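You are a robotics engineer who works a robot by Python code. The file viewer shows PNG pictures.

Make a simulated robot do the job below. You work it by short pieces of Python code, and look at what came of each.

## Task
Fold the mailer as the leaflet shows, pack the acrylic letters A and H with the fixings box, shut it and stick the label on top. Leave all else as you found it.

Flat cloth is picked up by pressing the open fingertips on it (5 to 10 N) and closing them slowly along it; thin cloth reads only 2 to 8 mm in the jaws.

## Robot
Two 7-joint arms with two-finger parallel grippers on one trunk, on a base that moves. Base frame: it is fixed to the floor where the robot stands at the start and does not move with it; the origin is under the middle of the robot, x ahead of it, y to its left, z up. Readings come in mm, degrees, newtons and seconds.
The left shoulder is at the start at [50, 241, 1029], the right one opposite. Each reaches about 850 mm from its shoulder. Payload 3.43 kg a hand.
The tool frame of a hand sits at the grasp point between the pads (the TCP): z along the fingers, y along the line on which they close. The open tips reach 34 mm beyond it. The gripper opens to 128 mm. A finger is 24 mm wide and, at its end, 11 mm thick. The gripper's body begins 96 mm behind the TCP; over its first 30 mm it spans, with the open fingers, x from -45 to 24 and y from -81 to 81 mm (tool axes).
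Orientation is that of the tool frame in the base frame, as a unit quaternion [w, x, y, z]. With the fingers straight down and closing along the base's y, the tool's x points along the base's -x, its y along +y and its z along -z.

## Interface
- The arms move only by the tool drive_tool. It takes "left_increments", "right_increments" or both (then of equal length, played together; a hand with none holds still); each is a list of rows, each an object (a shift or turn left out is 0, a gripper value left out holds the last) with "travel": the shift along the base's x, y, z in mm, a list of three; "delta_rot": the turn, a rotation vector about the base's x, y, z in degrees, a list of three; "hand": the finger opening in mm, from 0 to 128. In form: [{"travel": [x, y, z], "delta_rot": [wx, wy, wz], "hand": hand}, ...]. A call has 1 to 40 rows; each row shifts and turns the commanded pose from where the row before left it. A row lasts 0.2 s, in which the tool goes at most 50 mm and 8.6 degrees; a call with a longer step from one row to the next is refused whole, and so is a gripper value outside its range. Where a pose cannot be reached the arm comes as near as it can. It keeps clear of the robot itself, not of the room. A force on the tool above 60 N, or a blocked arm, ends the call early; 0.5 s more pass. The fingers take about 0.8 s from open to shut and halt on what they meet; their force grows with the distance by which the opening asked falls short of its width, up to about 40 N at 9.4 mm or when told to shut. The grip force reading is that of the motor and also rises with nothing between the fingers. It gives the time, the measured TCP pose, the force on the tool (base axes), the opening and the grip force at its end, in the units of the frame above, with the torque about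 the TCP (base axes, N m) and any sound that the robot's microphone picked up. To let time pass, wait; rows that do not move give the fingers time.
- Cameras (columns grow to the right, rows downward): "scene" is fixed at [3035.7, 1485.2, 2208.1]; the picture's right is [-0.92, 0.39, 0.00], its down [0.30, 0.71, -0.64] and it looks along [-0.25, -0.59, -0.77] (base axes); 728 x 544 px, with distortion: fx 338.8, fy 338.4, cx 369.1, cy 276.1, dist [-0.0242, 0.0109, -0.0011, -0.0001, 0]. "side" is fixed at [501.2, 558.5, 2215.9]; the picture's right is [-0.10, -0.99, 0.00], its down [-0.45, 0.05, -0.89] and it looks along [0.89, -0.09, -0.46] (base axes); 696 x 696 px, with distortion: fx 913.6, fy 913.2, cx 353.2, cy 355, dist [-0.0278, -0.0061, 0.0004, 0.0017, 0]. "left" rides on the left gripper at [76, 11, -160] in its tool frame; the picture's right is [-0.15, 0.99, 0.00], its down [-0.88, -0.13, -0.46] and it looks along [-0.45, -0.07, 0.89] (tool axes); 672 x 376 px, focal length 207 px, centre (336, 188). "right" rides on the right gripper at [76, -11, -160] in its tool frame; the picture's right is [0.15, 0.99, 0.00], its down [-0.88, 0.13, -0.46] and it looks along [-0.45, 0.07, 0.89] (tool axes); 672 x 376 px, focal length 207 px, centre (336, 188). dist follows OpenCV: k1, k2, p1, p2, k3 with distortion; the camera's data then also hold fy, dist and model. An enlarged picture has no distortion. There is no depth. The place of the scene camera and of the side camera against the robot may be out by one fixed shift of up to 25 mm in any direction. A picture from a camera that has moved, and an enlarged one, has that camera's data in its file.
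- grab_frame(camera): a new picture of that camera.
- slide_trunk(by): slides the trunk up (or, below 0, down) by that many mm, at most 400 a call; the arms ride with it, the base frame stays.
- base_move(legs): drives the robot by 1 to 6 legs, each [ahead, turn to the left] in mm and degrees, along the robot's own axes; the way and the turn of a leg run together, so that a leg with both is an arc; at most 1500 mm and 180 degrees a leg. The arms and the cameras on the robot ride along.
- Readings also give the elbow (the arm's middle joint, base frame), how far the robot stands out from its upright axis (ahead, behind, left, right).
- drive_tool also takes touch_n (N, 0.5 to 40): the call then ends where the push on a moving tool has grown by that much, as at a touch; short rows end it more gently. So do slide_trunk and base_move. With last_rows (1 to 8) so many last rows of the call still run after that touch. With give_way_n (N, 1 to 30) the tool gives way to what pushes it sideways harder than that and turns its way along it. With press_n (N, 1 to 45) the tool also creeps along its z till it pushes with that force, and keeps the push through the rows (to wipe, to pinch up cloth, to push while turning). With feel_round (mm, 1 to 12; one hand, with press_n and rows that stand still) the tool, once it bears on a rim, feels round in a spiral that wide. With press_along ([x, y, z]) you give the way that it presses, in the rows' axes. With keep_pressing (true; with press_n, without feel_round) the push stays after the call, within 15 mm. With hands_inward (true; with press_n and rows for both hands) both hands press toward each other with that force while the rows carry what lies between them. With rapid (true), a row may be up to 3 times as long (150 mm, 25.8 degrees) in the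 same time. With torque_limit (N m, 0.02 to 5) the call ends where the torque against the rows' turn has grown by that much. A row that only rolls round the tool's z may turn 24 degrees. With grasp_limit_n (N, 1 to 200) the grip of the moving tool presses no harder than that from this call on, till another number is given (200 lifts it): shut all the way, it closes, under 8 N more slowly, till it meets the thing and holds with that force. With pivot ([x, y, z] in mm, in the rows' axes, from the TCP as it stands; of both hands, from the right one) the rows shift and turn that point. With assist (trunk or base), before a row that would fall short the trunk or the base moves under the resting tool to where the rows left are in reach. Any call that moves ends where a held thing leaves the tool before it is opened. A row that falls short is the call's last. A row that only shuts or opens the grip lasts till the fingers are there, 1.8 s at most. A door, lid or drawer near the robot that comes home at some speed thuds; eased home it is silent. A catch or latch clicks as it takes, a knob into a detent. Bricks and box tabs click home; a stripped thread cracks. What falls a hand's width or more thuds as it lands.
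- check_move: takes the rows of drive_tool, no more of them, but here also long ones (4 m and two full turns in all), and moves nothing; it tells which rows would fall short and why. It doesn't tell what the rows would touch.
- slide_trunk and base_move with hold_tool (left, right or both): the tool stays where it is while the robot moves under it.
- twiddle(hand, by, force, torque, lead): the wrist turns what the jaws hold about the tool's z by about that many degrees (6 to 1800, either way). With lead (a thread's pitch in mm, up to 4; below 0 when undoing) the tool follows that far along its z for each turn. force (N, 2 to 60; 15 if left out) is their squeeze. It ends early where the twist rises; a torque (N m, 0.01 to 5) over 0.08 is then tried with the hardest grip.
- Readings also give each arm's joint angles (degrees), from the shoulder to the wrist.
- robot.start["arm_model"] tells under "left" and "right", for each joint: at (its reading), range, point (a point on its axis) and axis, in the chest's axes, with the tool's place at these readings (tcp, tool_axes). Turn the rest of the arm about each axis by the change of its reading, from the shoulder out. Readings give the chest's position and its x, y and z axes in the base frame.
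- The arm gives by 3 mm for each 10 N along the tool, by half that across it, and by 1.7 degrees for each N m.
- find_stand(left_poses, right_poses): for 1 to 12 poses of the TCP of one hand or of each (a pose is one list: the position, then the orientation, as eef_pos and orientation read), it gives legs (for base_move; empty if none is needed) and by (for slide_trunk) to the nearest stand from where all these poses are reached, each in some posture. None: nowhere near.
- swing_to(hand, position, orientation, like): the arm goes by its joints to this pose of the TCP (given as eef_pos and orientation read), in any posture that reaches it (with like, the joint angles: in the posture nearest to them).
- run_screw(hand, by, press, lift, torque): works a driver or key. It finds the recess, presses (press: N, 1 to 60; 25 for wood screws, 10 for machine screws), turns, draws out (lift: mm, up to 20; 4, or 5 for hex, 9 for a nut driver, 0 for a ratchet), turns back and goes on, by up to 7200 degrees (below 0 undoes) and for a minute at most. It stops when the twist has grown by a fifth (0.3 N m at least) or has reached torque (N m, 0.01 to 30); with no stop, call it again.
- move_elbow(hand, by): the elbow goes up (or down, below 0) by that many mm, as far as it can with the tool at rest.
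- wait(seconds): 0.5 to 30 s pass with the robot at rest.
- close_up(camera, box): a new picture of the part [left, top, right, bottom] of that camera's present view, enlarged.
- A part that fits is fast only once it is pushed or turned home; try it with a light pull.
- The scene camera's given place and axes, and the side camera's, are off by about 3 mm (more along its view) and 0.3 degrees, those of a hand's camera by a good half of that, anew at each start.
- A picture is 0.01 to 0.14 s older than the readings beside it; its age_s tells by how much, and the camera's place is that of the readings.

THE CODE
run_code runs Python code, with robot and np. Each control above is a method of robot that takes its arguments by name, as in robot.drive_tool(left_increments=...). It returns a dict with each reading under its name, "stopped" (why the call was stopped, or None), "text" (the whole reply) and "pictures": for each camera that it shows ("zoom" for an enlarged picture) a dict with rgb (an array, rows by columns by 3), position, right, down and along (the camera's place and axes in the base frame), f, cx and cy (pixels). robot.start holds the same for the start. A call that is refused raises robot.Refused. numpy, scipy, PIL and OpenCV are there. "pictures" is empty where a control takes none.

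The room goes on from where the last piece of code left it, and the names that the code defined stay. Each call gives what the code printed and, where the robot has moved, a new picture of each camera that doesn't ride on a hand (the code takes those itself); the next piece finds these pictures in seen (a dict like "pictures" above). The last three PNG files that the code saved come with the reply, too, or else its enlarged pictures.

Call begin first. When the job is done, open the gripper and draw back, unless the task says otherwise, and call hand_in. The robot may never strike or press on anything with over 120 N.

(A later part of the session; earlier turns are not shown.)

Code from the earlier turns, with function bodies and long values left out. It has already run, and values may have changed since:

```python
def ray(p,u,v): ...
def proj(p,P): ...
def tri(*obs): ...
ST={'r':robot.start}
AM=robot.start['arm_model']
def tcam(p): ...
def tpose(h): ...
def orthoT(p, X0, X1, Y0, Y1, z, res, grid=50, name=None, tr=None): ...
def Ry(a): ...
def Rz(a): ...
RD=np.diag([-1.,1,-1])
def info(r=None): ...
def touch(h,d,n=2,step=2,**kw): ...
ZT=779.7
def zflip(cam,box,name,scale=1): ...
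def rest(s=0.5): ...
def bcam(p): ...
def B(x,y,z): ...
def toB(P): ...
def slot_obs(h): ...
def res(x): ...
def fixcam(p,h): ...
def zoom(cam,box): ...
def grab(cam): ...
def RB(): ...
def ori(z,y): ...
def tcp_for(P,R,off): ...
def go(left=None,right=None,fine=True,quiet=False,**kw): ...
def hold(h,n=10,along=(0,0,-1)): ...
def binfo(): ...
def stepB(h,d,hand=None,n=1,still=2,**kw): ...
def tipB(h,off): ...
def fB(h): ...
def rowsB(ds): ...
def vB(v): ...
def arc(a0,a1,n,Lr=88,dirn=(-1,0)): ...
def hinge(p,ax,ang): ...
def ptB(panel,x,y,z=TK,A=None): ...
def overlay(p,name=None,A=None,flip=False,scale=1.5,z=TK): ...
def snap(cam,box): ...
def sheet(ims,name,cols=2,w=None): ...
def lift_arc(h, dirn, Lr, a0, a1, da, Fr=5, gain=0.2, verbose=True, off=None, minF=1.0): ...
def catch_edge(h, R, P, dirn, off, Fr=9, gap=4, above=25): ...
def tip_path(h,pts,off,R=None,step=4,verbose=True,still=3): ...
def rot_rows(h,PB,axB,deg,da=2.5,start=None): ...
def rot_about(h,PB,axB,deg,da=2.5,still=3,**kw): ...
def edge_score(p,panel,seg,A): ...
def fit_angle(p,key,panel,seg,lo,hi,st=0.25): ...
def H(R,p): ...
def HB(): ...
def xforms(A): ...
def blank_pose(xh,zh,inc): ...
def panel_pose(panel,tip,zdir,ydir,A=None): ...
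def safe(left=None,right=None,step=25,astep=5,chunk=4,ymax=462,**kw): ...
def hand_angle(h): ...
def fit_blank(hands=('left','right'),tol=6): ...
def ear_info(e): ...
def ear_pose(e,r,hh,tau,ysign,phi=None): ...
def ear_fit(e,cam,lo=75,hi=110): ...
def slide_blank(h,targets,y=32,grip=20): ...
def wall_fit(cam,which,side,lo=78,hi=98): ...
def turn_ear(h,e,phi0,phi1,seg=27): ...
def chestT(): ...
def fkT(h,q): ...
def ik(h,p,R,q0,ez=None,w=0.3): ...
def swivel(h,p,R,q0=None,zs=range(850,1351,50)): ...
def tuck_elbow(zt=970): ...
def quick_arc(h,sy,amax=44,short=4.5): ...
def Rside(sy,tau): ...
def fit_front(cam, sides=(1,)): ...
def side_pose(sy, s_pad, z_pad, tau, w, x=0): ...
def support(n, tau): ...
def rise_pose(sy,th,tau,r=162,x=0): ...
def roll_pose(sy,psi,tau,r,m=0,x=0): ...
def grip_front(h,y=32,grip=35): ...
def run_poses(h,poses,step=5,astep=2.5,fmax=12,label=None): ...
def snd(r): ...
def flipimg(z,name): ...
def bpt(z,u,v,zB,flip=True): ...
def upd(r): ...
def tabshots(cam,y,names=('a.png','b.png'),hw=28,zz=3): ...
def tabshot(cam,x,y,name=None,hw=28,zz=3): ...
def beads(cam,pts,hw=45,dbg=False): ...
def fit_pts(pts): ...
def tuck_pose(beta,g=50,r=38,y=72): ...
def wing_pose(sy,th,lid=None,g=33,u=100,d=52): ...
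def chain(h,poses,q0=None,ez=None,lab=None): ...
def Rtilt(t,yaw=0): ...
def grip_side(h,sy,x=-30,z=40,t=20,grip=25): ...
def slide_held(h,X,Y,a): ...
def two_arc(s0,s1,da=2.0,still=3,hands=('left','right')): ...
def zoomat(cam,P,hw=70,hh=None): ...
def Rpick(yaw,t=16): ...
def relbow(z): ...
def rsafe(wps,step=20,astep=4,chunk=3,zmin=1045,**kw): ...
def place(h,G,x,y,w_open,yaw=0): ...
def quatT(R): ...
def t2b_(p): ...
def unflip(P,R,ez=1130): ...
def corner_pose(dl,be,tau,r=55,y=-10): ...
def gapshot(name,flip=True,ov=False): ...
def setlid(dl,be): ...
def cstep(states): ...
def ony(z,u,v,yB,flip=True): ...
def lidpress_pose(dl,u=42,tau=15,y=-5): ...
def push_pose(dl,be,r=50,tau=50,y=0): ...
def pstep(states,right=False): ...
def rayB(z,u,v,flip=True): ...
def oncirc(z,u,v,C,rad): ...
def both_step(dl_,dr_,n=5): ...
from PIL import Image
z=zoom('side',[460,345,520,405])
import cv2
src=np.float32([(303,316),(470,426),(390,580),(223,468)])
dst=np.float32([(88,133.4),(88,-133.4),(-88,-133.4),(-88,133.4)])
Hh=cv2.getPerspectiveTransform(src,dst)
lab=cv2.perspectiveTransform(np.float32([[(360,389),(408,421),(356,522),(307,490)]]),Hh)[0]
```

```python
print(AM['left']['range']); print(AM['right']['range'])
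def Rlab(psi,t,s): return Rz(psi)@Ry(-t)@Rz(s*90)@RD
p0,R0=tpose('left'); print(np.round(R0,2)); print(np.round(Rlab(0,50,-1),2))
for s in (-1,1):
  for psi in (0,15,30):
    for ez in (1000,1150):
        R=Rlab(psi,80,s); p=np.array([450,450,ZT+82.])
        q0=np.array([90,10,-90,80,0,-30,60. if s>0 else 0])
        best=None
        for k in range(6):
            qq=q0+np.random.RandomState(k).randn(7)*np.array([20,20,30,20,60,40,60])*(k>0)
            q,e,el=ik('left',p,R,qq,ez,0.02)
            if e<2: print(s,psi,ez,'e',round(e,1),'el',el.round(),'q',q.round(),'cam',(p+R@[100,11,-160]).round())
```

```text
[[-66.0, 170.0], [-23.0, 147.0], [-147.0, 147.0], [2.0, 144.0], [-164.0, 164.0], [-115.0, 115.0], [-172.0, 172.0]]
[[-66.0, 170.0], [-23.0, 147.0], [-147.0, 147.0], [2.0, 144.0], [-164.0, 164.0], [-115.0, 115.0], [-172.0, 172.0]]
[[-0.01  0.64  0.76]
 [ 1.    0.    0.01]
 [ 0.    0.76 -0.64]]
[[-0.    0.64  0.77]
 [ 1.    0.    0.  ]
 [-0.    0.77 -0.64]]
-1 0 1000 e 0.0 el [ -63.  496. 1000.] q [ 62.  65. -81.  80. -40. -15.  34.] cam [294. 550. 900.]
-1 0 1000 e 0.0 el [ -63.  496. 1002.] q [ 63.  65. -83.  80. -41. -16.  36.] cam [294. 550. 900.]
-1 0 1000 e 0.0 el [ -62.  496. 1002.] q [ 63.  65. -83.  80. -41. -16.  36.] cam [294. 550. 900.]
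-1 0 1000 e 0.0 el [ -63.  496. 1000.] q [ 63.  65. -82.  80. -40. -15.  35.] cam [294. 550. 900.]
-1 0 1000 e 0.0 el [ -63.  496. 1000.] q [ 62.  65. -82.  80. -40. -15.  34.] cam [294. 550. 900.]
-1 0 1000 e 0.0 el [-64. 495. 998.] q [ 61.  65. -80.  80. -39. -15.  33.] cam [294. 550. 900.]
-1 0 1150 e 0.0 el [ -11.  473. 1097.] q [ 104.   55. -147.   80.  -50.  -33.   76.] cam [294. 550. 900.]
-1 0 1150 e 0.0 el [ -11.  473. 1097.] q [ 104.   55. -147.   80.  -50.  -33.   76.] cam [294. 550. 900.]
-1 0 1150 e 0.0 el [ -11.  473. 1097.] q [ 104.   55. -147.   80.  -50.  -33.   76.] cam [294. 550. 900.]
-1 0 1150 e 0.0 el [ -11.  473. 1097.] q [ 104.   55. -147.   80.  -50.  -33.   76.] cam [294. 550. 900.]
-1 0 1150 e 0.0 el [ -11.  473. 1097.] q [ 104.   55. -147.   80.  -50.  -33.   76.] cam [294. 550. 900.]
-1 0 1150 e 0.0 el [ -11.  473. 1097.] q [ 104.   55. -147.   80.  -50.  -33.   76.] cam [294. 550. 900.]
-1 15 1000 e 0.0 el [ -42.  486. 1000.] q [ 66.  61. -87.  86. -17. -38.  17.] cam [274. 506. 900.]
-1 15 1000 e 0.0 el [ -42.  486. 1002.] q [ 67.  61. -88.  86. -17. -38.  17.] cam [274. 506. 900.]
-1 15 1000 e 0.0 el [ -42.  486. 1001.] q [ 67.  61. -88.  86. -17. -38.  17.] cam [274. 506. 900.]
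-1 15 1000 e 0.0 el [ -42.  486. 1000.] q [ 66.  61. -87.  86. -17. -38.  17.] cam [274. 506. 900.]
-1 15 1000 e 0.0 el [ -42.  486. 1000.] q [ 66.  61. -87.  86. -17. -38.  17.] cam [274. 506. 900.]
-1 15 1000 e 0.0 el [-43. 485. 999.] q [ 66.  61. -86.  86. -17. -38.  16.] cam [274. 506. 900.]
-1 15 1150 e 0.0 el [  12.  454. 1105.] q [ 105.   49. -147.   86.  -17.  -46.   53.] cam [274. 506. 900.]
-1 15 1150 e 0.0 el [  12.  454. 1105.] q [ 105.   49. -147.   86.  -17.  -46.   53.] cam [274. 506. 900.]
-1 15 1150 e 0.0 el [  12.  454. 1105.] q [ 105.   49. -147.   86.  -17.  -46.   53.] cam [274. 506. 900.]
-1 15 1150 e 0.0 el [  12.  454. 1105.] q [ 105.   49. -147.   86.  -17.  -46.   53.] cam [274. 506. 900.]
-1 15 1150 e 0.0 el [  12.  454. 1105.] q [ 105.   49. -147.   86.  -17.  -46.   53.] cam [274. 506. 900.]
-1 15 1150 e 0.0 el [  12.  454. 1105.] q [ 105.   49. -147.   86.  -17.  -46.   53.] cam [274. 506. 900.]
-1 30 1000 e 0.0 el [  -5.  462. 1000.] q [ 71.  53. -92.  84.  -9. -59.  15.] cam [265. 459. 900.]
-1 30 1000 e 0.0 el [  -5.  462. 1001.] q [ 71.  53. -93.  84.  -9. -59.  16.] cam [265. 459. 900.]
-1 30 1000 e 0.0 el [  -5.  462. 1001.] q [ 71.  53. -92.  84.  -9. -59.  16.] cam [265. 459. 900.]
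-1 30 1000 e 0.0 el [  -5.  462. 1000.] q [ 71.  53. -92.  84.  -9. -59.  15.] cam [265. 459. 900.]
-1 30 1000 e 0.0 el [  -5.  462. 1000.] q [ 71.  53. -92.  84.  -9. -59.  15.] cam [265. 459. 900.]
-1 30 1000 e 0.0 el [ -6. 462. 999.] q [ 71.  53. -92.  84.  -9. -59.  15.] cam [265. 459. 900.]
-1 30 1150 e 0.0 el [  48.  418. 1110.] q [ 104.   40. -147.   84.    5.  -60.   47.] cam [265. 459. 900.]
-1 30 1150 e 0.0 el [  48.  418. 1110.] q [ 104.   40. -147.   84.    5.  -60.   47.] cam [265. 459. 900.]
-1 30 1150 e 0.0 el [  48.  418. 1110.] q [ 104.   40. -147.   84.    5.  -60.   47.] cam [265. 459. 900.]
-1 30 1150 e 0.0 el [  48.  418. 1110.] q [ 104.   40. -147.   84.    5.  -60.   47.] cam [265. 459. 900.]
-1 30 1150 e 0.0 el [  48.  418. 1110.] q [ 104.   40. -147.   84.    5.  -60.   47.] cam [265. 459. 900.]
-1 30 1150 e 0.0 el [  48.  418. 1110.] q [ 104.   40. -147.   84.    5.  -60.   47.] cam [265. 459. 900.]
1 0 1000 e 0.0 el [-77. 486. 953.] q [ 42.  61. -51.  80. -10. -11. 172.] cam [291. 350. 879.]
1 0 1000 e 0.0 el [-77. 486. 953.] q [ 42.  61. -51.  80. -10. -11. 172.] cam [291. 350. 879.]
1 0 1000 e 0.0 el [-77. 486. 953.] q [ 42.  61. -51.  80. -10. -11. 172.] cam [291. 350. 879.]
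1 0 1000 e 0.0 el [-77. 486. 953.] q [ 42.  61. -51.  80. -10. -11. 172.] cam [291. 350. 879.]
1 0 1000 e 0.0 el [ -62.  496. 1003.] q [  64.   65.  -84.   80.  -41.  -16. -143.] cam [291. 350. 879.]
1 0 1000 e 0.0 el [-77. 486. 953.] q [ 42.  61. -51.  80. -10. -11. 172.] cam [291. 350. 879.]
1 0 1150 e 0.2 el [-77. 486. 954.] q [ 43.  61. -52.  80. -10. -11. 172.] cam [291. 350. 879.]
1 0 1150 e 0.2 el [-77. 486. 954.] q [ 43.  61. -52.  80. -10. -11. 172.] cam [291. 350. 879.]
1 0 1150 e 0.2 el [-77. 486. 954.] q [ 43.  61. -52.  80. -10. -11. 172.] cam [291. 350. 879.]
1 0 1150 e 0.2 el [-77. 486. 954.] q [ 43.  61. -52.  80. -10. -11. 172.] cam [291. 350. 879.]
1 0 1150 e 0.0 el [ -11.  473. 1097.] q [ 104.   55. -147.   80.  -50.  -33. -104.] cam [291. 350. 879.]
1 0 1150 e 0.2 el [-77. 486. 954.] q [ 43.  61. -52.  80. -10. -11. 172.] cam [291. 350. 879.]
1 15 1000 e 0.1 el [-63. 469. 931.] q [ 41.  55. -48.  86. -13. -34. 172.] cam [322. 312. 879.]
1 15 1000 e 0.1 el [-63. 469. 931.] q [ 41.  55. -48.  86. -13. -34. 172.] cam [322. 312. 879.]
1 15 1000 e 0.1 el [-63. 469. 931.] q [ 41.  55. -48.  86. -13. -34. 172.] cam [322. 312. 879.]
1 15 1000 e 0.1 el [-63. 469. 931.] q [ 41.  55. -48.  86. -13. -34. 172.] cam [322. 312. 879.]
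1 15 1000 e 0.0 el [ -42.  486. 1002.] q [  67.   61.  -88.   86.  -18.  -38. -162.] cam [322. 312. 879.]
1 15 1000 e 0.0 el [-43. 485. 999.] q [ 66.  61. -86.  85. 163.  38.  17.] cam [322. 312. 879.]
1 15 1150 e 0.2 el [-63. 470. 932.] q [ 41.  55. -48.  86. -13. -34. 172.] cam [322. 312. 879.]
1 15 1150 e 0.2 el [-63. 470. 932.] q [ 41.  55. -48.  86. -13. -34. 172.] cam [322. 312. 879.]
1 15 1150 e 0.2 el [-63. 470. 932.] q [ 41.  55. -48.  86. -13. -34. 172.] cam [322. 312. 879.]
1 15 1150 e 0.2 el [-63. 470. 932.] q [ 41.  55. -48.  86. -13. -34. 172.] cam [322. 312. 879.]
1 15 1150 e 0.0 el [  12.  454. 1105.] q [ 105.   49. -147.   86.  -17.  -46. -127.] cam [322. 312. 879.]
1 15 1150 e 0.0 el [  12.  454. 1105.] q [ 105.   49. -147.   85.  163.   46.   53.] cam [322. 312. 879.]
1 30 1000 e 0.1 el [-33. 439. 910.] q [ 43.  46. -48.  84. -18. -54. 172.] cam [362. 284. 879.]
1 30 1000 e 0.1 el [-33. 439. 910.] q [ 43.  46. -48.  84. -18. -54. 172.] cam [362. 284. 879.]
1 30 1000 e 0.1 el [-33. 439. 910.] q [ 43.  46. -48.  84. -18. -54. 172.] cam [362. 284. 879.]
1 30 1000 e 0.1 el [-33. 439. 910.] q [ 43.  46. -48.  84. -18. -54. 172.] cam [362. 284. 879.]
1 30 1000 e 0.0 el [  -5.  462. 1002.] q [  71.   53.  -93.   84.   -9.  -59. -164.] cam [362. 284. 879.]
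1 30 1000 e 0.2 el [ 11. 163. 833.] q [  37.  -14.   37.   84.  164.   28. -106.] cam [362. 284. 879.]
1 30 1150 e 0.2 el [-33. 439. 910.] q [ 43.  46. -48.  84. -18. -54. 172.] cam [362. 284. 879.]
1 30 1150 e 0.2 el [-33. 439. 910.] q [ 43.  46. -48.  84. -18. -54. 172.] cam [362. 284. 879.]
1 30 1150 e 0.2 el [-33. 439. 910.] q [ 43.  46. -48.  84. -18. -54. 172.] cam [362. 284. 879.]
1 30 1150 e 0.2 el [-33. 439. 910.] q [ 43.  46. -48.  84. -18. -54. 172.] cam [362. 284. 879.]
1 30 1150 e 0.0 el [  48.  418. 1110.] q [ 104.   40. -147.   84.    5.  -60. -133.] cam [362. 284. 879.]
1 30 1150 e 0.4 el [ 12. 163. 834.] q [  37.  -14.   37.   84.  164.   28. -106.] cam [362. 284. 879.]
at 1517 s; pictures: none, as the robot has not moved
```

```python
qL=np.array(ST['r']['left_joint angles'])
for dz in (0,80,130):
  for psi in (10,20,30):
    R=Rlab(psi,80,-1); p=np.array([440,450,ZT+82.-dz])
    q,e,el=ik('left',p,R,np.array([104,45,-130,84,0,-50,50.]),1130-dz*0.6,0.02)
    R2=Rlab(psi,75,-1); p2=np.array([305,-45,ZT+110.-dz])
    q2,e2,el2=ik('left',p2,R2,qL,1150-dz*0.6,0.02)
    print(dz,psi,'e',round(e,1),'el',(el+[0,0,dz]).round(),'q',q.round(),'cam',(p+R@[100,11,-160]).round()[:2],'| place e',round(e2,1),(el2+[0,0,dz]).round(),q2.round())
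sc=zoom('scene',[55,310,135,380])
im=orthoT(sc,380,720,330,600,ZT+80,0.5,50,'a.png')
im=orthoT(sc,380,720,330,600,ZT,0.5,50,'b.png')
```

```text
0 10 e 0.0 el [  -6.  469. 1103.] q [ 106.   53. -147.   87.  -27.  -42.   57.] cam [269. 521.] | place e 0.0 [ 103.  140. 1150.] [ 109.  -14. -127.  101.   40.  -94.   46.]
0 20 e 0.0 el [  17.  450. 1108.] q [ 105.   48. -147.   88.  -10.  -52.   49.] cam [260. 491.] | place e 0.0 [  90.  102. 1150.] [ 110.  -21. -128.   91.   52.  -97.   48.]
0 30 e 0.0 el [  42.  425. 1111.] q [ 105.   41. -147.   87.    4.  -62.   46.] cam [255. 459.] | place e 0.0 [  94.   93. 1114.] [ 102.  -23. -123.   80.   52. -106.   43.]
80 10 e 0.0 el [  26.  445. 1137.] q [  92.   47. -147.   76.  -33.  -48.   69.] cam [269. 521.] | place e 0.0 [ 102.  107. 1182.] [ 100.  -21. -138.   93.   38.  -92.   54.]
80 20 e 0.0 el [  44.  427. 1139.] q [  92.   42. -147.   78.  -16.  -55.   60.] cam [260. 491.] | place e 0.0 [  99.   95. 1157.] [  95.  -23. -134.   84.   43.  -98.   50.]
80 30 e 0.0 el [  65.  402. 1138.] q [  92.   36. -147.   77.   -0.  -63.   55.] cam [255. 459.] | place e 0.1 [  97.   94. 1114.] [  86.  -23. -125.   72.   38. -107.   42.]
130 10 e 0.0 el [  42.  424. 1151.] q [  83.   41. -147.   67.  -35.  -50.   76.] cam [269. 521.] | place e 0.0 [ 100.   98. 1189.] [  92.  -23. -143.   86.   34.  -91.   56.]
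130 20 e 0.0 el [  57.  407. 1152.] q [  84.   37. -147.   69.  -17.  -56.   66.] cam [260. 491.] | place e 0.0 [  97.   96. 1157.] [  85.  -23. -136.   77.   36.  -98.   49.]
130 30 e 0.0 el [  73.  382. 1149.] q [  83.   32. -147.   68.   -2.  -62.   61.] cam [255. 459.] | place e 0.1 [  86.   93. 1113.] [  75.  -23. -126.   64.   29. -105.   41.]
at 1517 s; pictures: a.png, b.png
```

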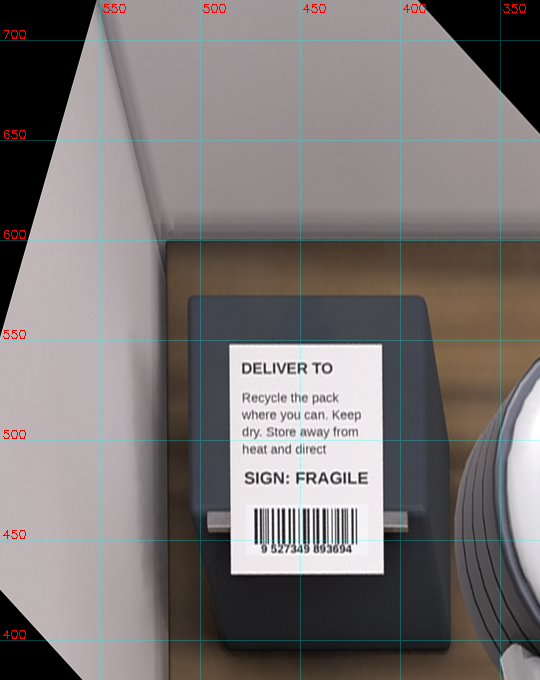

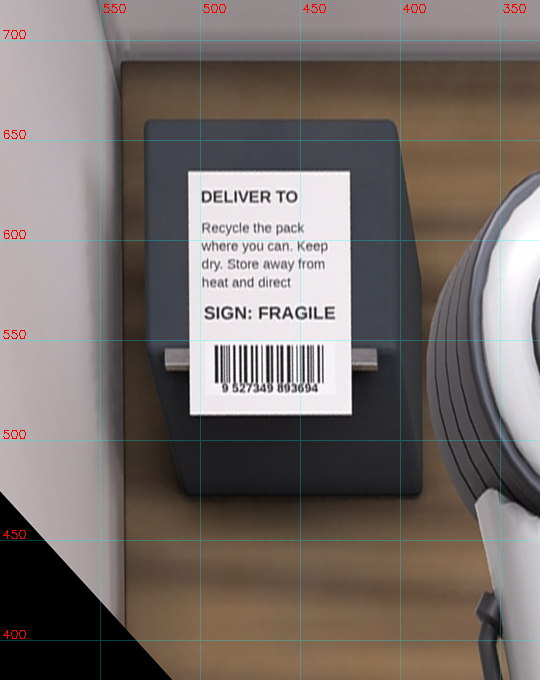

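```python
r=upd(robot.slide_trunk(by=80)); info()
pR,RR=tpose('right')
chain('right',[(np.array([330,-170,1050.]),RR),(np.array([290,-220,1020.]),RR)],ez=1230)
pL,RL=tpose('left')
Rv=Rlab(15,55,-1)
chain('left',[(np.array([280,120,1030.]),Rlab(5,52,-1)),(np.array([320,260,1000.]),Rlab(10,55,-1)),(np.array([350,400,970.]),Rv)],ez=1200)
print(tcam(seen['side'])['position'])
```

```text
t=1518.2 stop=None
 left: tcp=[ 246.   -14.8 1055.4] z=[ 0.76  0.01 -0.64] y=[0.64 0.   0.76] F=[ 0.1 -1.   0.3] w=0.1 ff=30.5 el=[  62.  260. 1330.] q=[128, 9, -109, 118, 69, -76, 21]
 right: tcp=[ 394.1  -87.6 1078.2] z=[ 0.26  0.   -0.97] y=[0.97 0.   0.26] F=[ 0.2 -0.8 -0.3] w=0.1 ff=15.3 el=[ 110. -292. 1282.] q=[117, 11, -110, 58, -71, 82, -44]
   r 0 e 0.0 wrist [ 269. -170. 1278.] el [  94. -410. 1230.] q [109.  34. -93.  89. -87.  90. -33.]
   r 1 e 0.0 wrist [ 229. -220. 1248.] el [  55. -465. 1230.] q [ 113.   46. -101.  103.  -86.   84.  -32.]
   l 0 e 0.0 wrist [  95.  104. 1175.] el [  59.  401. 1200.] q [103.  37. -97. 128.  47. -88.   5.]
   l 1 e 0.0 wrist [ 130.  226. 1135.] el [ -23.  477. 1200.] q [ 110.   58. -115.  125.   37.  -69.    1.]
   l 2 e 0.0 wrist [ 163.  350. 1105.] el [ -77.  504. 1200.] q [ 121.   68. -135.  112.   36.  -48.   -6.]
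[-1134.16 -2550.5   2215.9 ]
at 1518 s; pictures: scene, side
```

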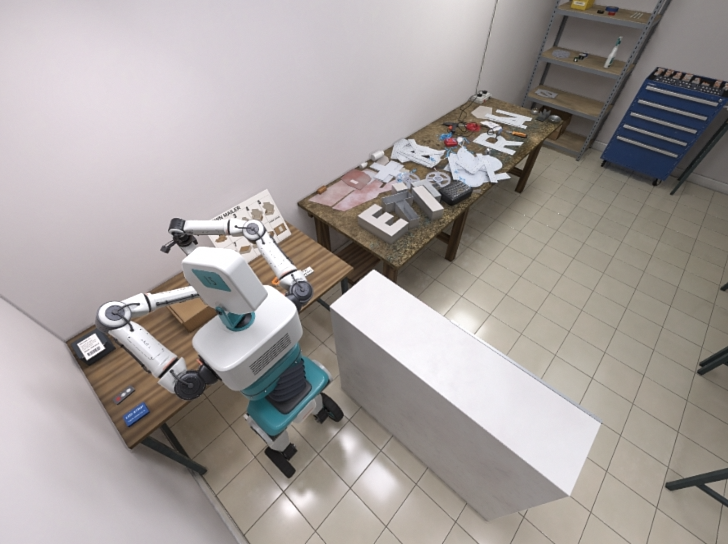

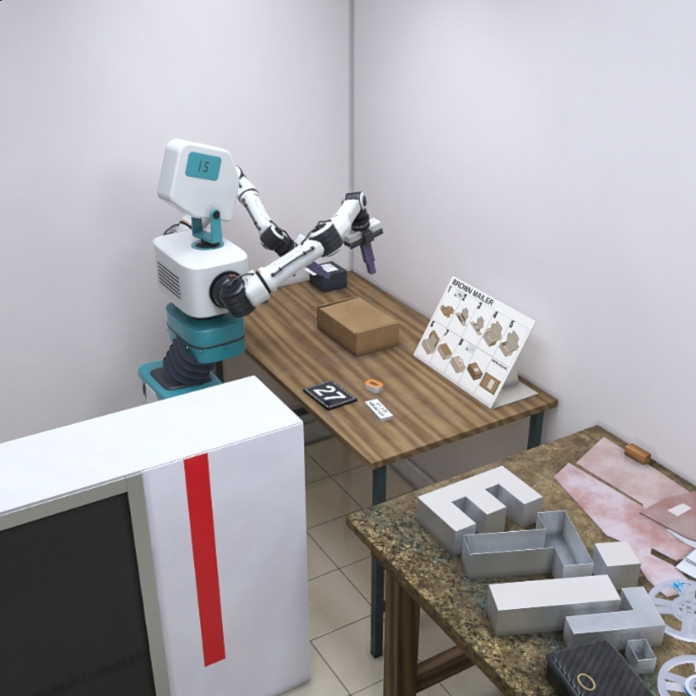

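```python
chain('left',[(np.array([300,60,1030.]),Rlab(10,55,-1)),(np.array([370,180,1000.]),Rlab(15,58,-1)),(np.array([400,300,970.]),Rlab(20,60,-1)),(np.array([400,390,930.]),Rlab(20,65,-1)),(np.array([370,420,880.]),Rlab(20,80,-1)),(np.array([400,430,860.]),Rlab(20,85,-1)),(np.array([425,440,855.]),Rlab(20,85,-1))],ez=1400)
```

```text
l 0 e 0.0 wrist [ 110.   26. 1165.] el [ -13.  172. 1398.] q [ 149.   -8. -143.  117.   70.  -47.   45.]
   l 1 e 0.0 wrist [ 177.  128. 1125.] el [  46.  297. 1336.] q [ 132.   15. -147.  112.   48.  -55.   38.]
   l 2 e 0.0 wrist [ 208.  230. 1088.] el [  37.  392. 1275.] q [ 123.   34. -147.  106.   34.  -55.   30.]
   l 3 e 0.1 wrist [ 199.  317. 1030.] el [   7.  451. 1219.] q [ 115.   48. -147.  102.   13.  -52.   32.]
   l 4 e 0.1 wrist [152. 341. 921.] el [   7.  462. 1155.] q [  98.   51. -147.  100.  -17.  -67.   51.]
   l 5 e 0.1 wrist [179. 350. 881.] el [  35.  437. 1130.] q [  91.   44. -147.   87.  -20.  -69.   60.]
   l 6 e 0.1 wrist [204. 360. 876.] el [  46.  424. 1123.] q [  89.   41. -147.   80.  -19.  -64.   63.]
at 1518 s; pictures: none, as the robot has not moved
```

```python
safe(left=[(np.array([300,60,1030.]),Rlab(10,55,-1),40),(np.array([370,180,1000.]),Rlab(15,58,-1))])
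info()
tuck_elbow(1340)
safe(left=[(np.array([400,300,970.]),Rlab(22,60,-1))],ymax=445)
info()
g1=grab('left'); flipimg(g1,'a.png')
zl1=zoomat('left',[500,447,ZT+75],hw=110,hh=80); flipimg(zl1,'b.png')
zs1=zoom('side',[300,250,360,310]); Image.fromarray(zs1['rgb']).save('c.png')
```

```text
t=1522.0 stop=None
 left: tcp=[ 369.9  180.  1001.3] z=[ 0.82  0.22 -0.53] y=[0.51 0.14 0.85] F=[ 0.4  0.1 -0.6] w=40.1 ff=0.1 el=[  62.  371. 1259.] q=[116, 30, -126, 112, 42, -71, 21]
 right: tcp=[ 393.6  -88.1 1078.9] z=[ 0.26  0.   -0.97] y=[0.97 0.01 0.26] F=[ 0.6 -0.1  0.3] w=0.1 ff=16.0 el=[ 113. -291. 1283.] q=[117, 11, -110, 59, -71, 82, -43]
elbow [  62.  371. 1259.] -> [  45.  298. 1334.]
t=1525.8 stop=None
 left: tcp=[399.  299.9 970.8] z=[ 0.81  0.32 -0.5 ] y=[0.47 0.18 0.87] F=[-0.4  0.1 -0.4] w=40.1 ff=0.0 el=[  37.  407. 1254.] q=[118, 38, -139, 106, 34, -60, 24]
 right: tcp=[ 393.6  -88.3 1079. ] z=[ 0.26  0.   -0.97] y=[0.97 0.01 0.26] F=[-1.1 -0.3  0.1] w=0.1 ff=15.6 el=[ 112. -293. 1280.] q=[117, 11, -110, 59, -71, 82, -44]
at 1526 s; pictures: scene, side, a.png, b.png, c.png
```

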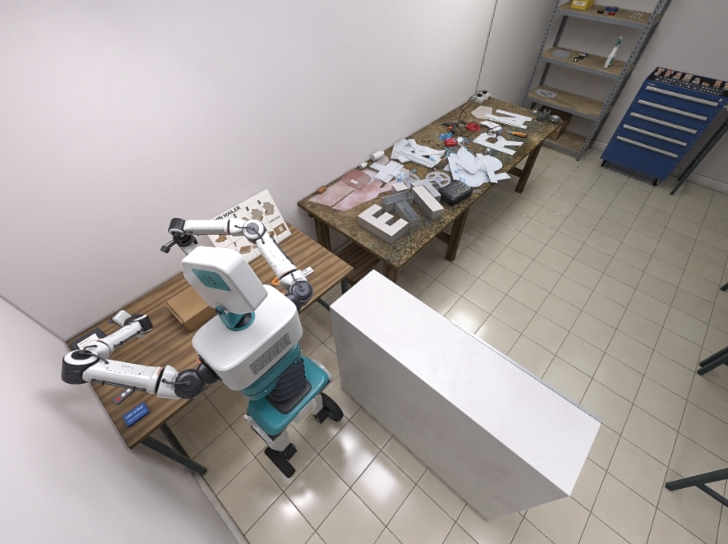

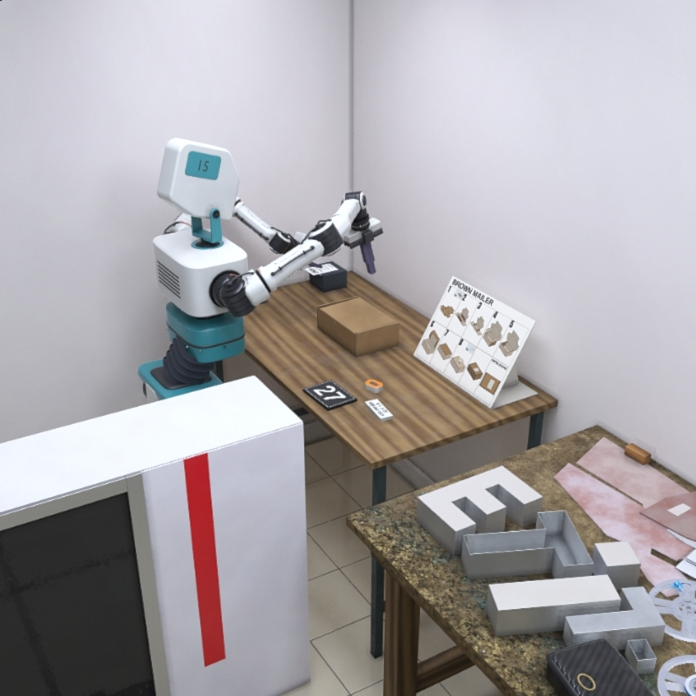

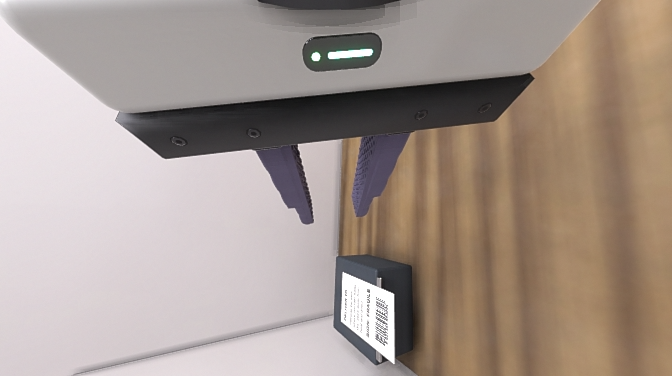

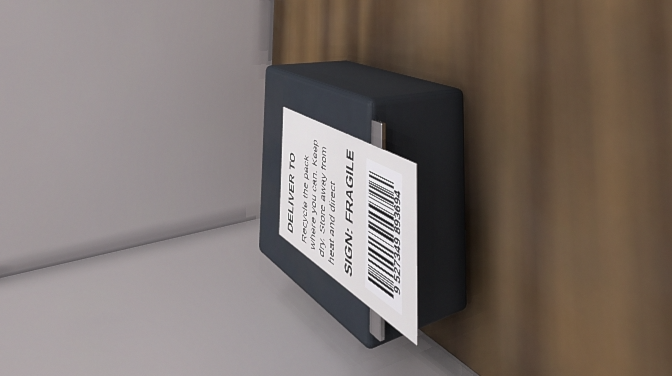

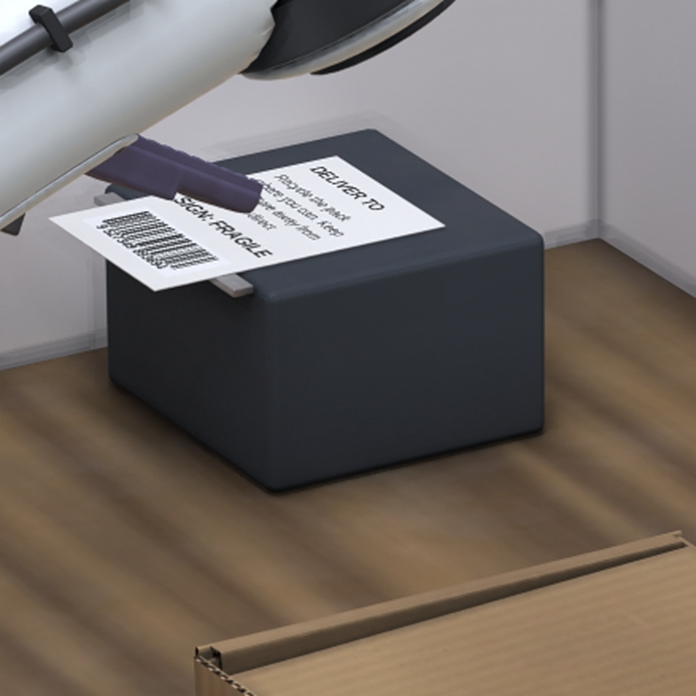

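```python
S=tcam(zs1); C=tcam(sc); L=tcam(zl1)
obs={'FL':((49,218),(299,386),(417,345)),'FR':((154,291),(441,297),(417,163)),'BR':((445,226),(363,181),(283,107)),'BL':((338,155),(225,264),(280,237))}
LC={}
for k,(a,b,c) in obs.items():
    X,e=tri((S,*a),(C,*b),(L,671-c[0],375-c[1])); X2,e2=tri((S,*a),(L,671-c[0],375-c[1])); X3,e3=tri((C,*b),(S,*a))
    LC[k]=X
    print(k,(X-[0,0,ZT]).round(1),e,(X2-[0,0,ZT]).round(1),e2,(X3-[0,0,ZT]).round(1),e3)
X,e=tri((S,236,294),(C,447,261),(L,671-385,375-122)); print('bar front right',(X-[0,0,ZT]).round(1),e)
# wall
for uv in [(480,372),(425,335)]:
    o,d=ray(L,671-uv[0],375-uv[1]); print('table left edge',(o+d*(ZT-o[2])/d[2]).round())
o,d=ray(S,600,239); print('corner',(o+d*(ZT-o[2])/d[2]).round())
```

```text
FL [441.9 485.9  72.5] [0.5, 0.6, 0.5] [441.2 484.6  73.5] [0.1, 0.1] [441.7 486.1  72.5] [0.5, 0.5]
FR [441.6 409.   72.3] [0.4, 1.3, 1.2] [441.1 407.7  73.6] [0.3, 0.3] [441.5 409.9  71.9] [0.7, 0.7]
BR [556.3 410.1  72.7] [0.2, 1.3, 1.2] [556.2 409.2  73.4] [0.4, 0.4] [556.5 410.9  71.9] [0.6, 0.6]
BL [556.8 487.1  72.3] [0.8, 0.6, 0.7] [558.  488.5  71.7] [0.5, 0.5] [556.7 486.6  72.5] [0.6, 0.6]
bar front right [466.6 397.5  69.6] [0.9, 1.8, 1.4]
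table left edge [464. 532. 780.]
table left edge [503. 535. 780.]
corner [689. 528. 780.]
at 1526 s; pictures: none, as the robot has not moved
```

```python
PSI=20
def RLb(theta,a=0.): return Rz(a)@Ry(theta)@Rlab(PSI,90,-1)
Rg=RLb(4,0.5)
tipG=np.array([456.,448.,ZT+72.5])
pG=tcp_for(tipG,Rg,[0,0,34])
pPre=pG-Rg[:,2]*30
print(pG.round(1),pPre.round(1))
wps=[(np.array([402,350,915.]),Rz(0)@Ry(16)@Rlab(22,90,-1)),(np.array([398,395,875.]),RLb(8)),(pPre+[0,0,4],Rg)]
chain('left',wps,ez=1400)
safe(left=[wps[0]],ymax=455); info()
tuck_elbow(1300)
safe(left=[wps[1]],ymax=455,step=15,astep=3,chunk=3); info()
tuck_elbow(1250)
flipimg(grab('left'),'a.png')
z=zoom('side',[250,220,370,340]); Image.fromarray(z['rgb']).save('b.png')
z=zoom('scene',[40,300,200,440]); Image.fromarray(z['rgb']).save('c.png')
```

```text
[424.2 436.1 854.4] [396.2 425.6 856.4]
   l 0 e 0.1 wrist [192. 262. 975.] el [  54.  410. 1198.] q [ 106.   38. -147.  102.    5.  -69.   40.]
   l 1 e 0.1 wrist [178. 314. 906.] el [  43.  429. 1148.] q [  95.   43. -147.   94.  -14.  -70.   52.]
   l 2 e 0.1 wrist [176. 343. 876.] el [  38.  433. 1128.] q [  90.   44. -147.   88.  -20.  -71.   59.]
t=1527.5 stop=None
 left: tcp=[404.  351.4 914.8] z=[ 0.89  0.38 -0.26] y=[0.28 0.01 0.96] F=[0.  0.5 0.1] w=40.1 ff=0.2 el=[  30.  440. 1152.] q=[96, 46, -130, 102, 1, -70, 28]
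 right: tcp=[ 393.9  -88.1 1078.9] z=[ 0.26  0.   -0.97] y=[0.97 0.01 0.26] F=[ 1.1 -0.3  0.6] w=0.1 ff=15.8 el=[ 111. -291. 1277.] q=[118, 10, -109, 58, -71, 83, -44]
   >> left hand out of reach, approached as far as the arm can : row 1
elbow [  30.  440. 1152.] -> [  48.  417. 1187.]
t=1530.7 stop=None
 left: tcp=[397.3 394.2 874.1] z=[ 0.93  0.34 -0.13] y=[0.14 0.   0.99] F=[ 0.8 -0.5  0.2] w=40.1 ff=0.1 el=[  15.  453. 1114.] q=[85, 50, -131, 94, -20, -68, 42]
 right: tcp=[ 393.8  -87.2 1077.8] z=[ 0.26  0.   -0.97] y=[0.97 0.01 0.26] F=[-0.5  1.1  0.1] w=0.1 ff=15.7 el=[ 110. -293. 1280.] q=[117, 11, -110, 58, -71, 82, -44]
   >> left hand out of reach, approached as far as the arm can : row 1
elbow [  15.  453. 1114.] -> [  30.  440. 1136.]
at 1532 s; pictures: scene, side, a.png, b.png, c.png
```

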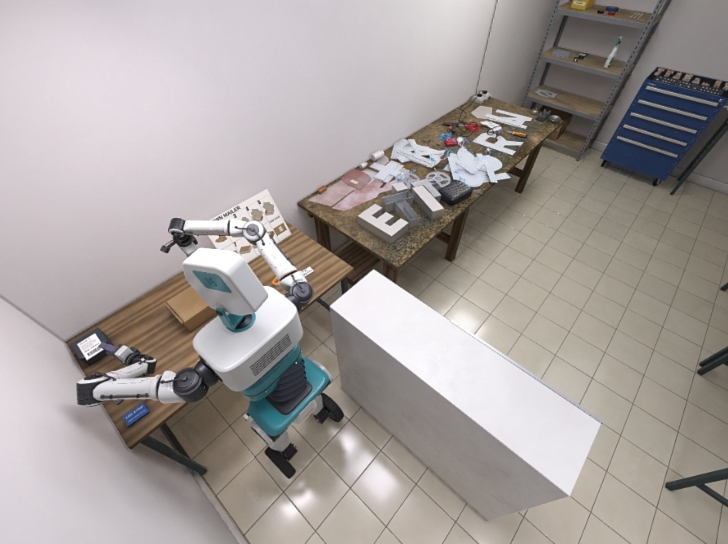

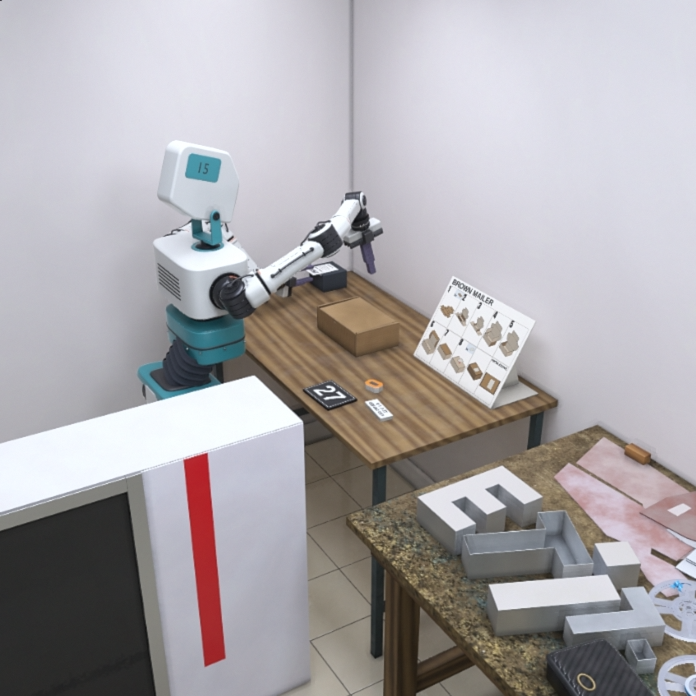

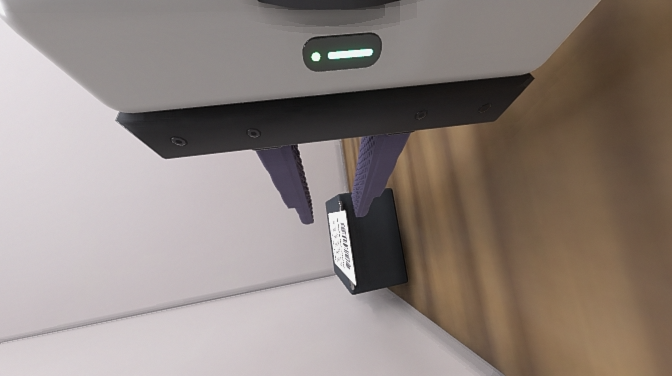

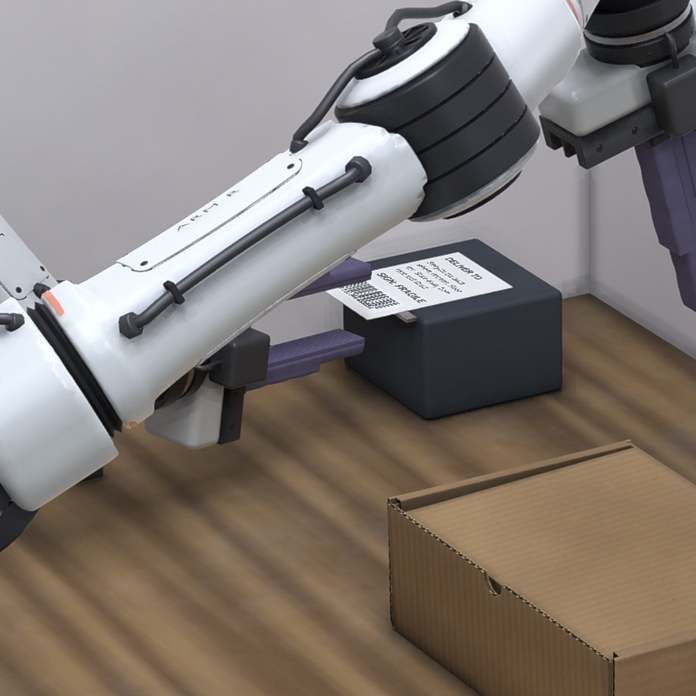

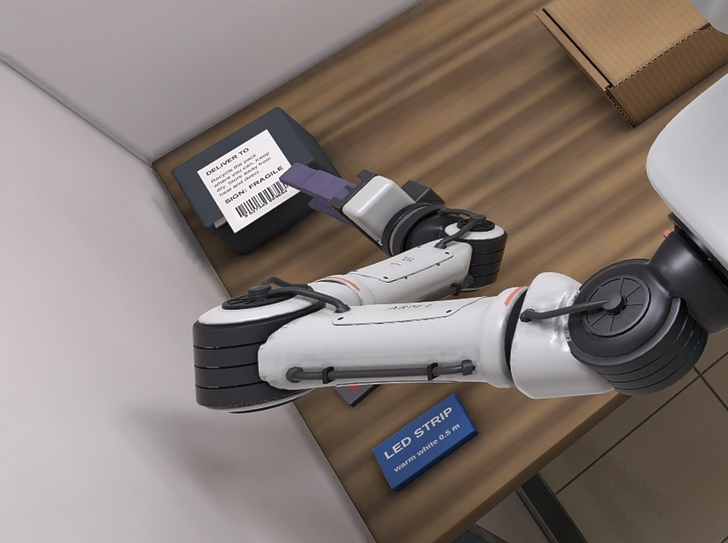

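```python
safe(left=[(pPre+[3,0,1],Rg,24)],ymax=460,step=10,astep=2,chunk=2); info()
zl2=zoomat('left',[460,447,ZT+72],hw=70,hh=60); flipimg(zl2,'a.png')
zs2=zoom('side',[280,245,350,315]); Image.fromarray(zs2['rgb']).save('b.png')
zc2=zoom('scene',[60,315,140,385]); Image.fromarray(zc2['rgb']).save('c.png')
L=tcam(zl2)
for k,X in LC.items(): print(k,(np.array([671,375])-proj(L,X)[0]).round(1))
```

```text
t=1533.8 stop=None
 left: tcp=[400.  425.2 856.8] z=[ 0.93  0.35 -0.07] y=[ 0.07 -0.    1.  ] F=[-0.8 -0.7  1. ] w=23.8 ff=0.0 el=[  20.  446. 1104.] q=[83, 48, -135, 86, -25, -68, 52]
 right: tcp=[ 393.7  -87.1 1077.9] z=[ 0.26  0.   -0.97] y=[0.97 0.01 0.26] F=[-0.3 -1.1  0.4] w=0.1 ff=15.7 el=[ 111. -292. 1281.] q=[117, 11, -110, 58, -71, 82, -44]
FL [353.7 306.1]
FR [322.5  74.7]
BR [297.9 109.7]
BL [318.7 262.1]
at 1534 s; pictures: scene, side, a.png, b.png, c.png
```

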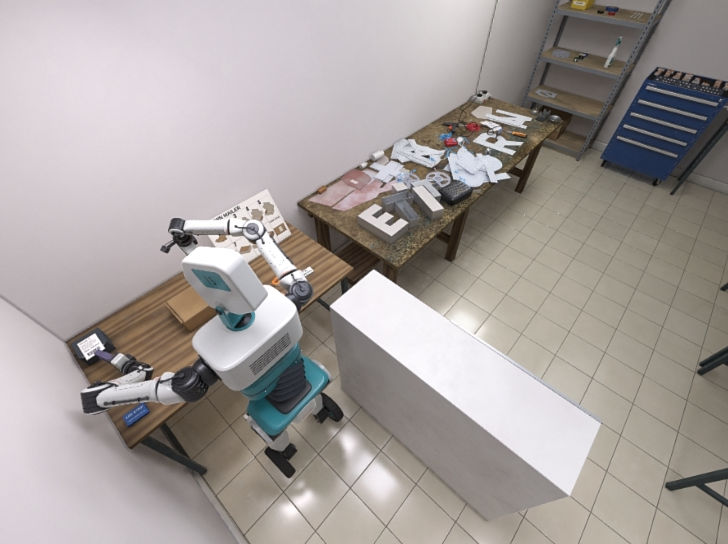

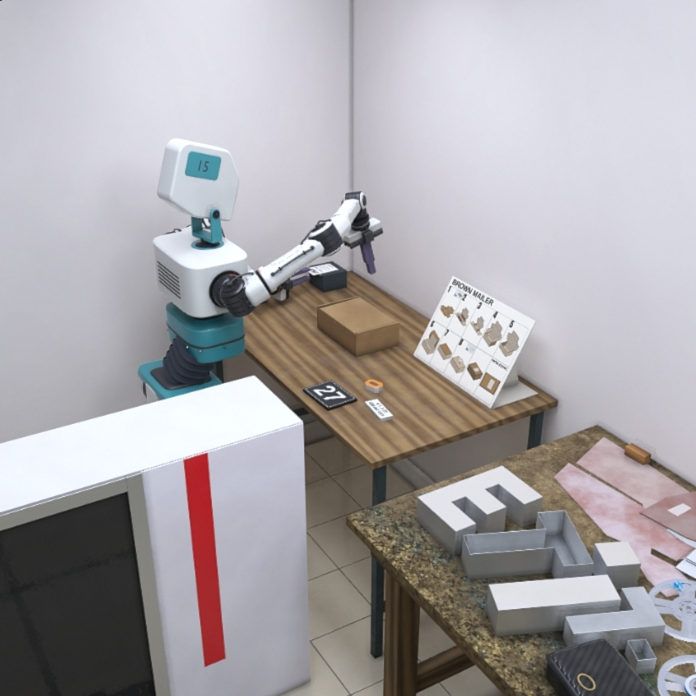

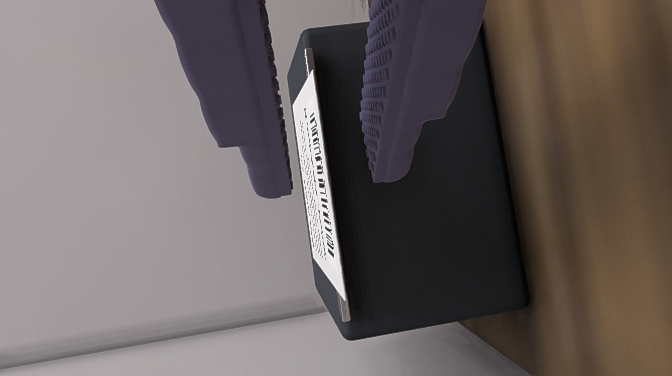

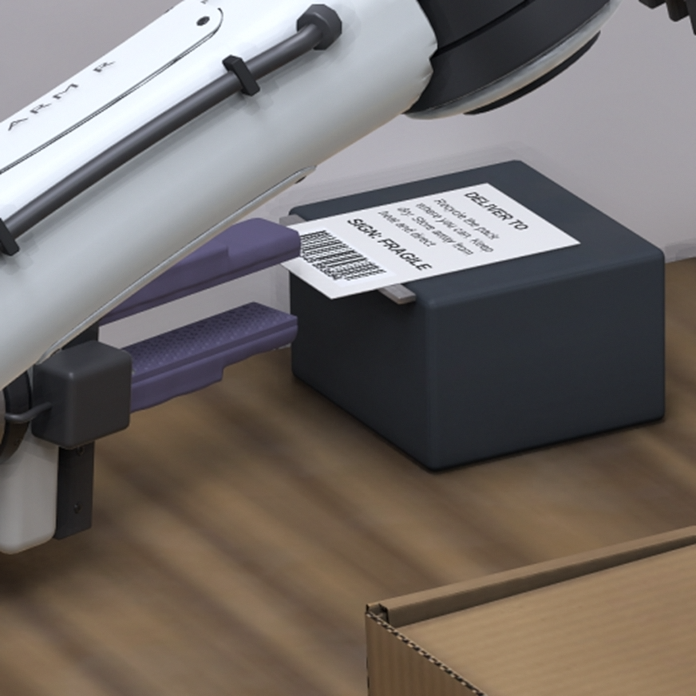

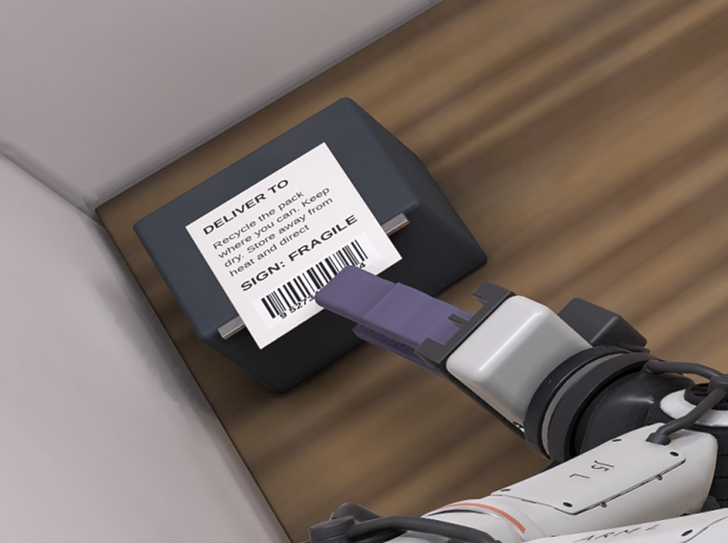

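```python
tipG=np.array([455.5,446.5,ZT+73.8]); pG=tcp_for(tipG,Rg,[0,0,34])
go(left=[(pG,Rg,18)],step=4,astep=1,touch_n=4)
p,R=tpose('left'); print('tip',(p+R[:,2]*34-[0,0,ZT]).round(1))
zl3=zoomat('left',[460,447,ZT+72],hw=70,hh=60); flipimg(zl3,'a.png')
zs3=zoom('side',[295,250,345,300]); Image.fromarray(zs3['rgb']).save('b.png')
zc3=zoom('scene',[65,320,125,370]); Image.fromarray(zc3['rgb']).save('c.png')
```

```text
t=1537.3 stop=None
 left: tcp=[423.5 434.1 853.9] z=[ 0.93  0.35 -0.06] y=[0.07 0.   1.  ] F=[ 0.3 -0.6 -0.2] w=17.9 ff=0.0 el=[   8.  449. 1078.] q=[74, 49, -121, 79, -29, -62, 48]
 right: tcp=[ 393.9  -87.  1078.8] z=[ 0.26  0.   -0.97] y=[0.97 0.01 0.26] F=[ 0.  -0.1 -0.1] w=0.1 ff=15.5 el=[ 113. -293. 1282.] q=[117, 11, -110, 59, -71, 82, -43]
tip [455.3 446.1  72.1]
at 1537 s; pictures: scene, side, a.png, b.png, c.png
```

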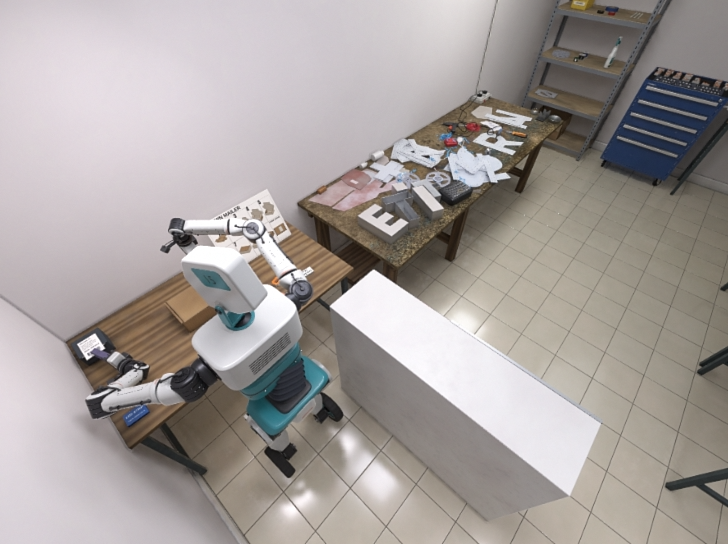

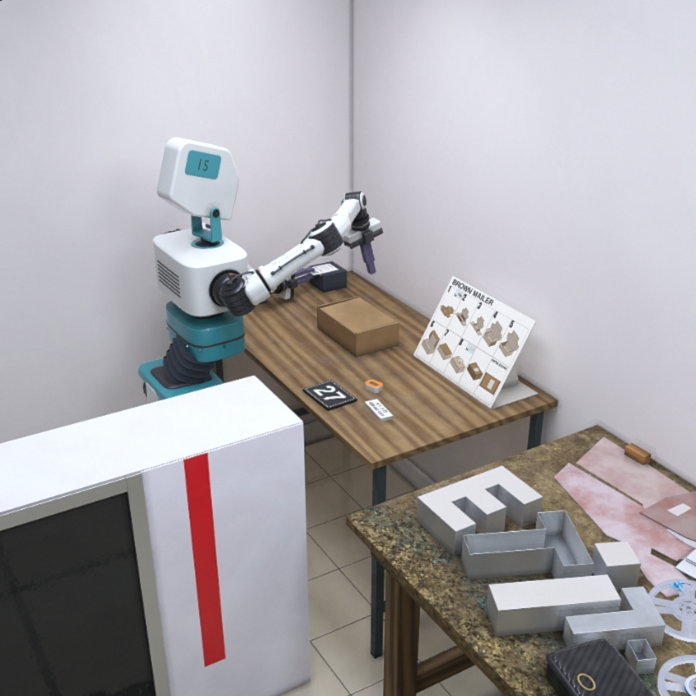

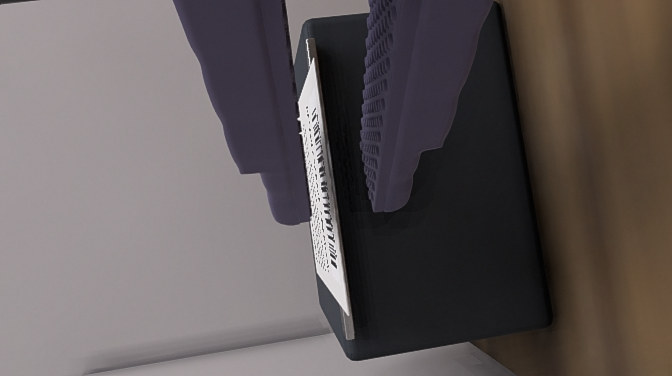

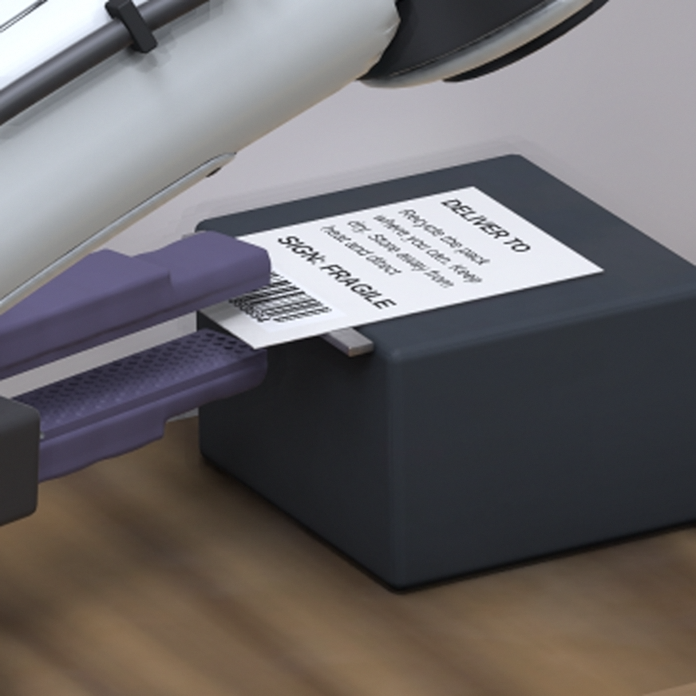

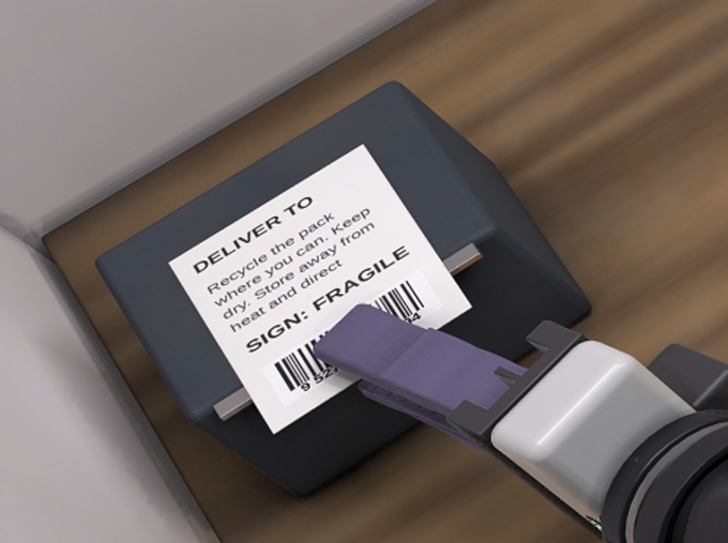

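```python
stepB('left',[1,0,1],n=1)
r=upd(robot.drive_tool(left_increments=[{'travel':[0,0,0],'hand':0}]+[{'travel':[0,0,0]}]*6,grasp_limit_n=20)); info()
p,R=tpose('left'); print('tip',(p+R[:,2]*34-[0,0,ZT]).round(1))
pGrasp,RGrasp=tpose('left')
zl4=zoomat('left',[460,447,ZT+72],hw=70,hh=60); flipimg(zl4,'a.png')
zs4=zoom('side',[295,250,345,300]); Image.fromarray(zs4['rgb']).save('b.png')
zc4=zoom('scene',[65,320,125,370]); Image.fromarray(zc4['rgb']).save('c.png')
```

```text
t=1540.5 stop=None
 left: tcp=[423.9 434.1 858.9] z=[ 0.93  0.36 -0.05] y=[0.05 0.   1.  ] F=[ 0.2 -0.4  3.8] w=0.0 ff=37.5 el=[  15.  449. 1079.] q=[74, 49, -121, 79, -30, -62, 49]
 right: tcp=[ 394.2  -85.8 1079.2] z=[ 0.26  0.   -0.97] y=[0.97 0.   0.26] F=[ 0.1 -0.5  0.4] w=0.1 ff=15.8 el=[ 113. -293. 1282.] q=[117, 11, -110, 59, -71, 82, -43]
tip [455.7 446.2  77.6]
at 1541 s; pictures: scene, side, a.png, b.png, c.png
```

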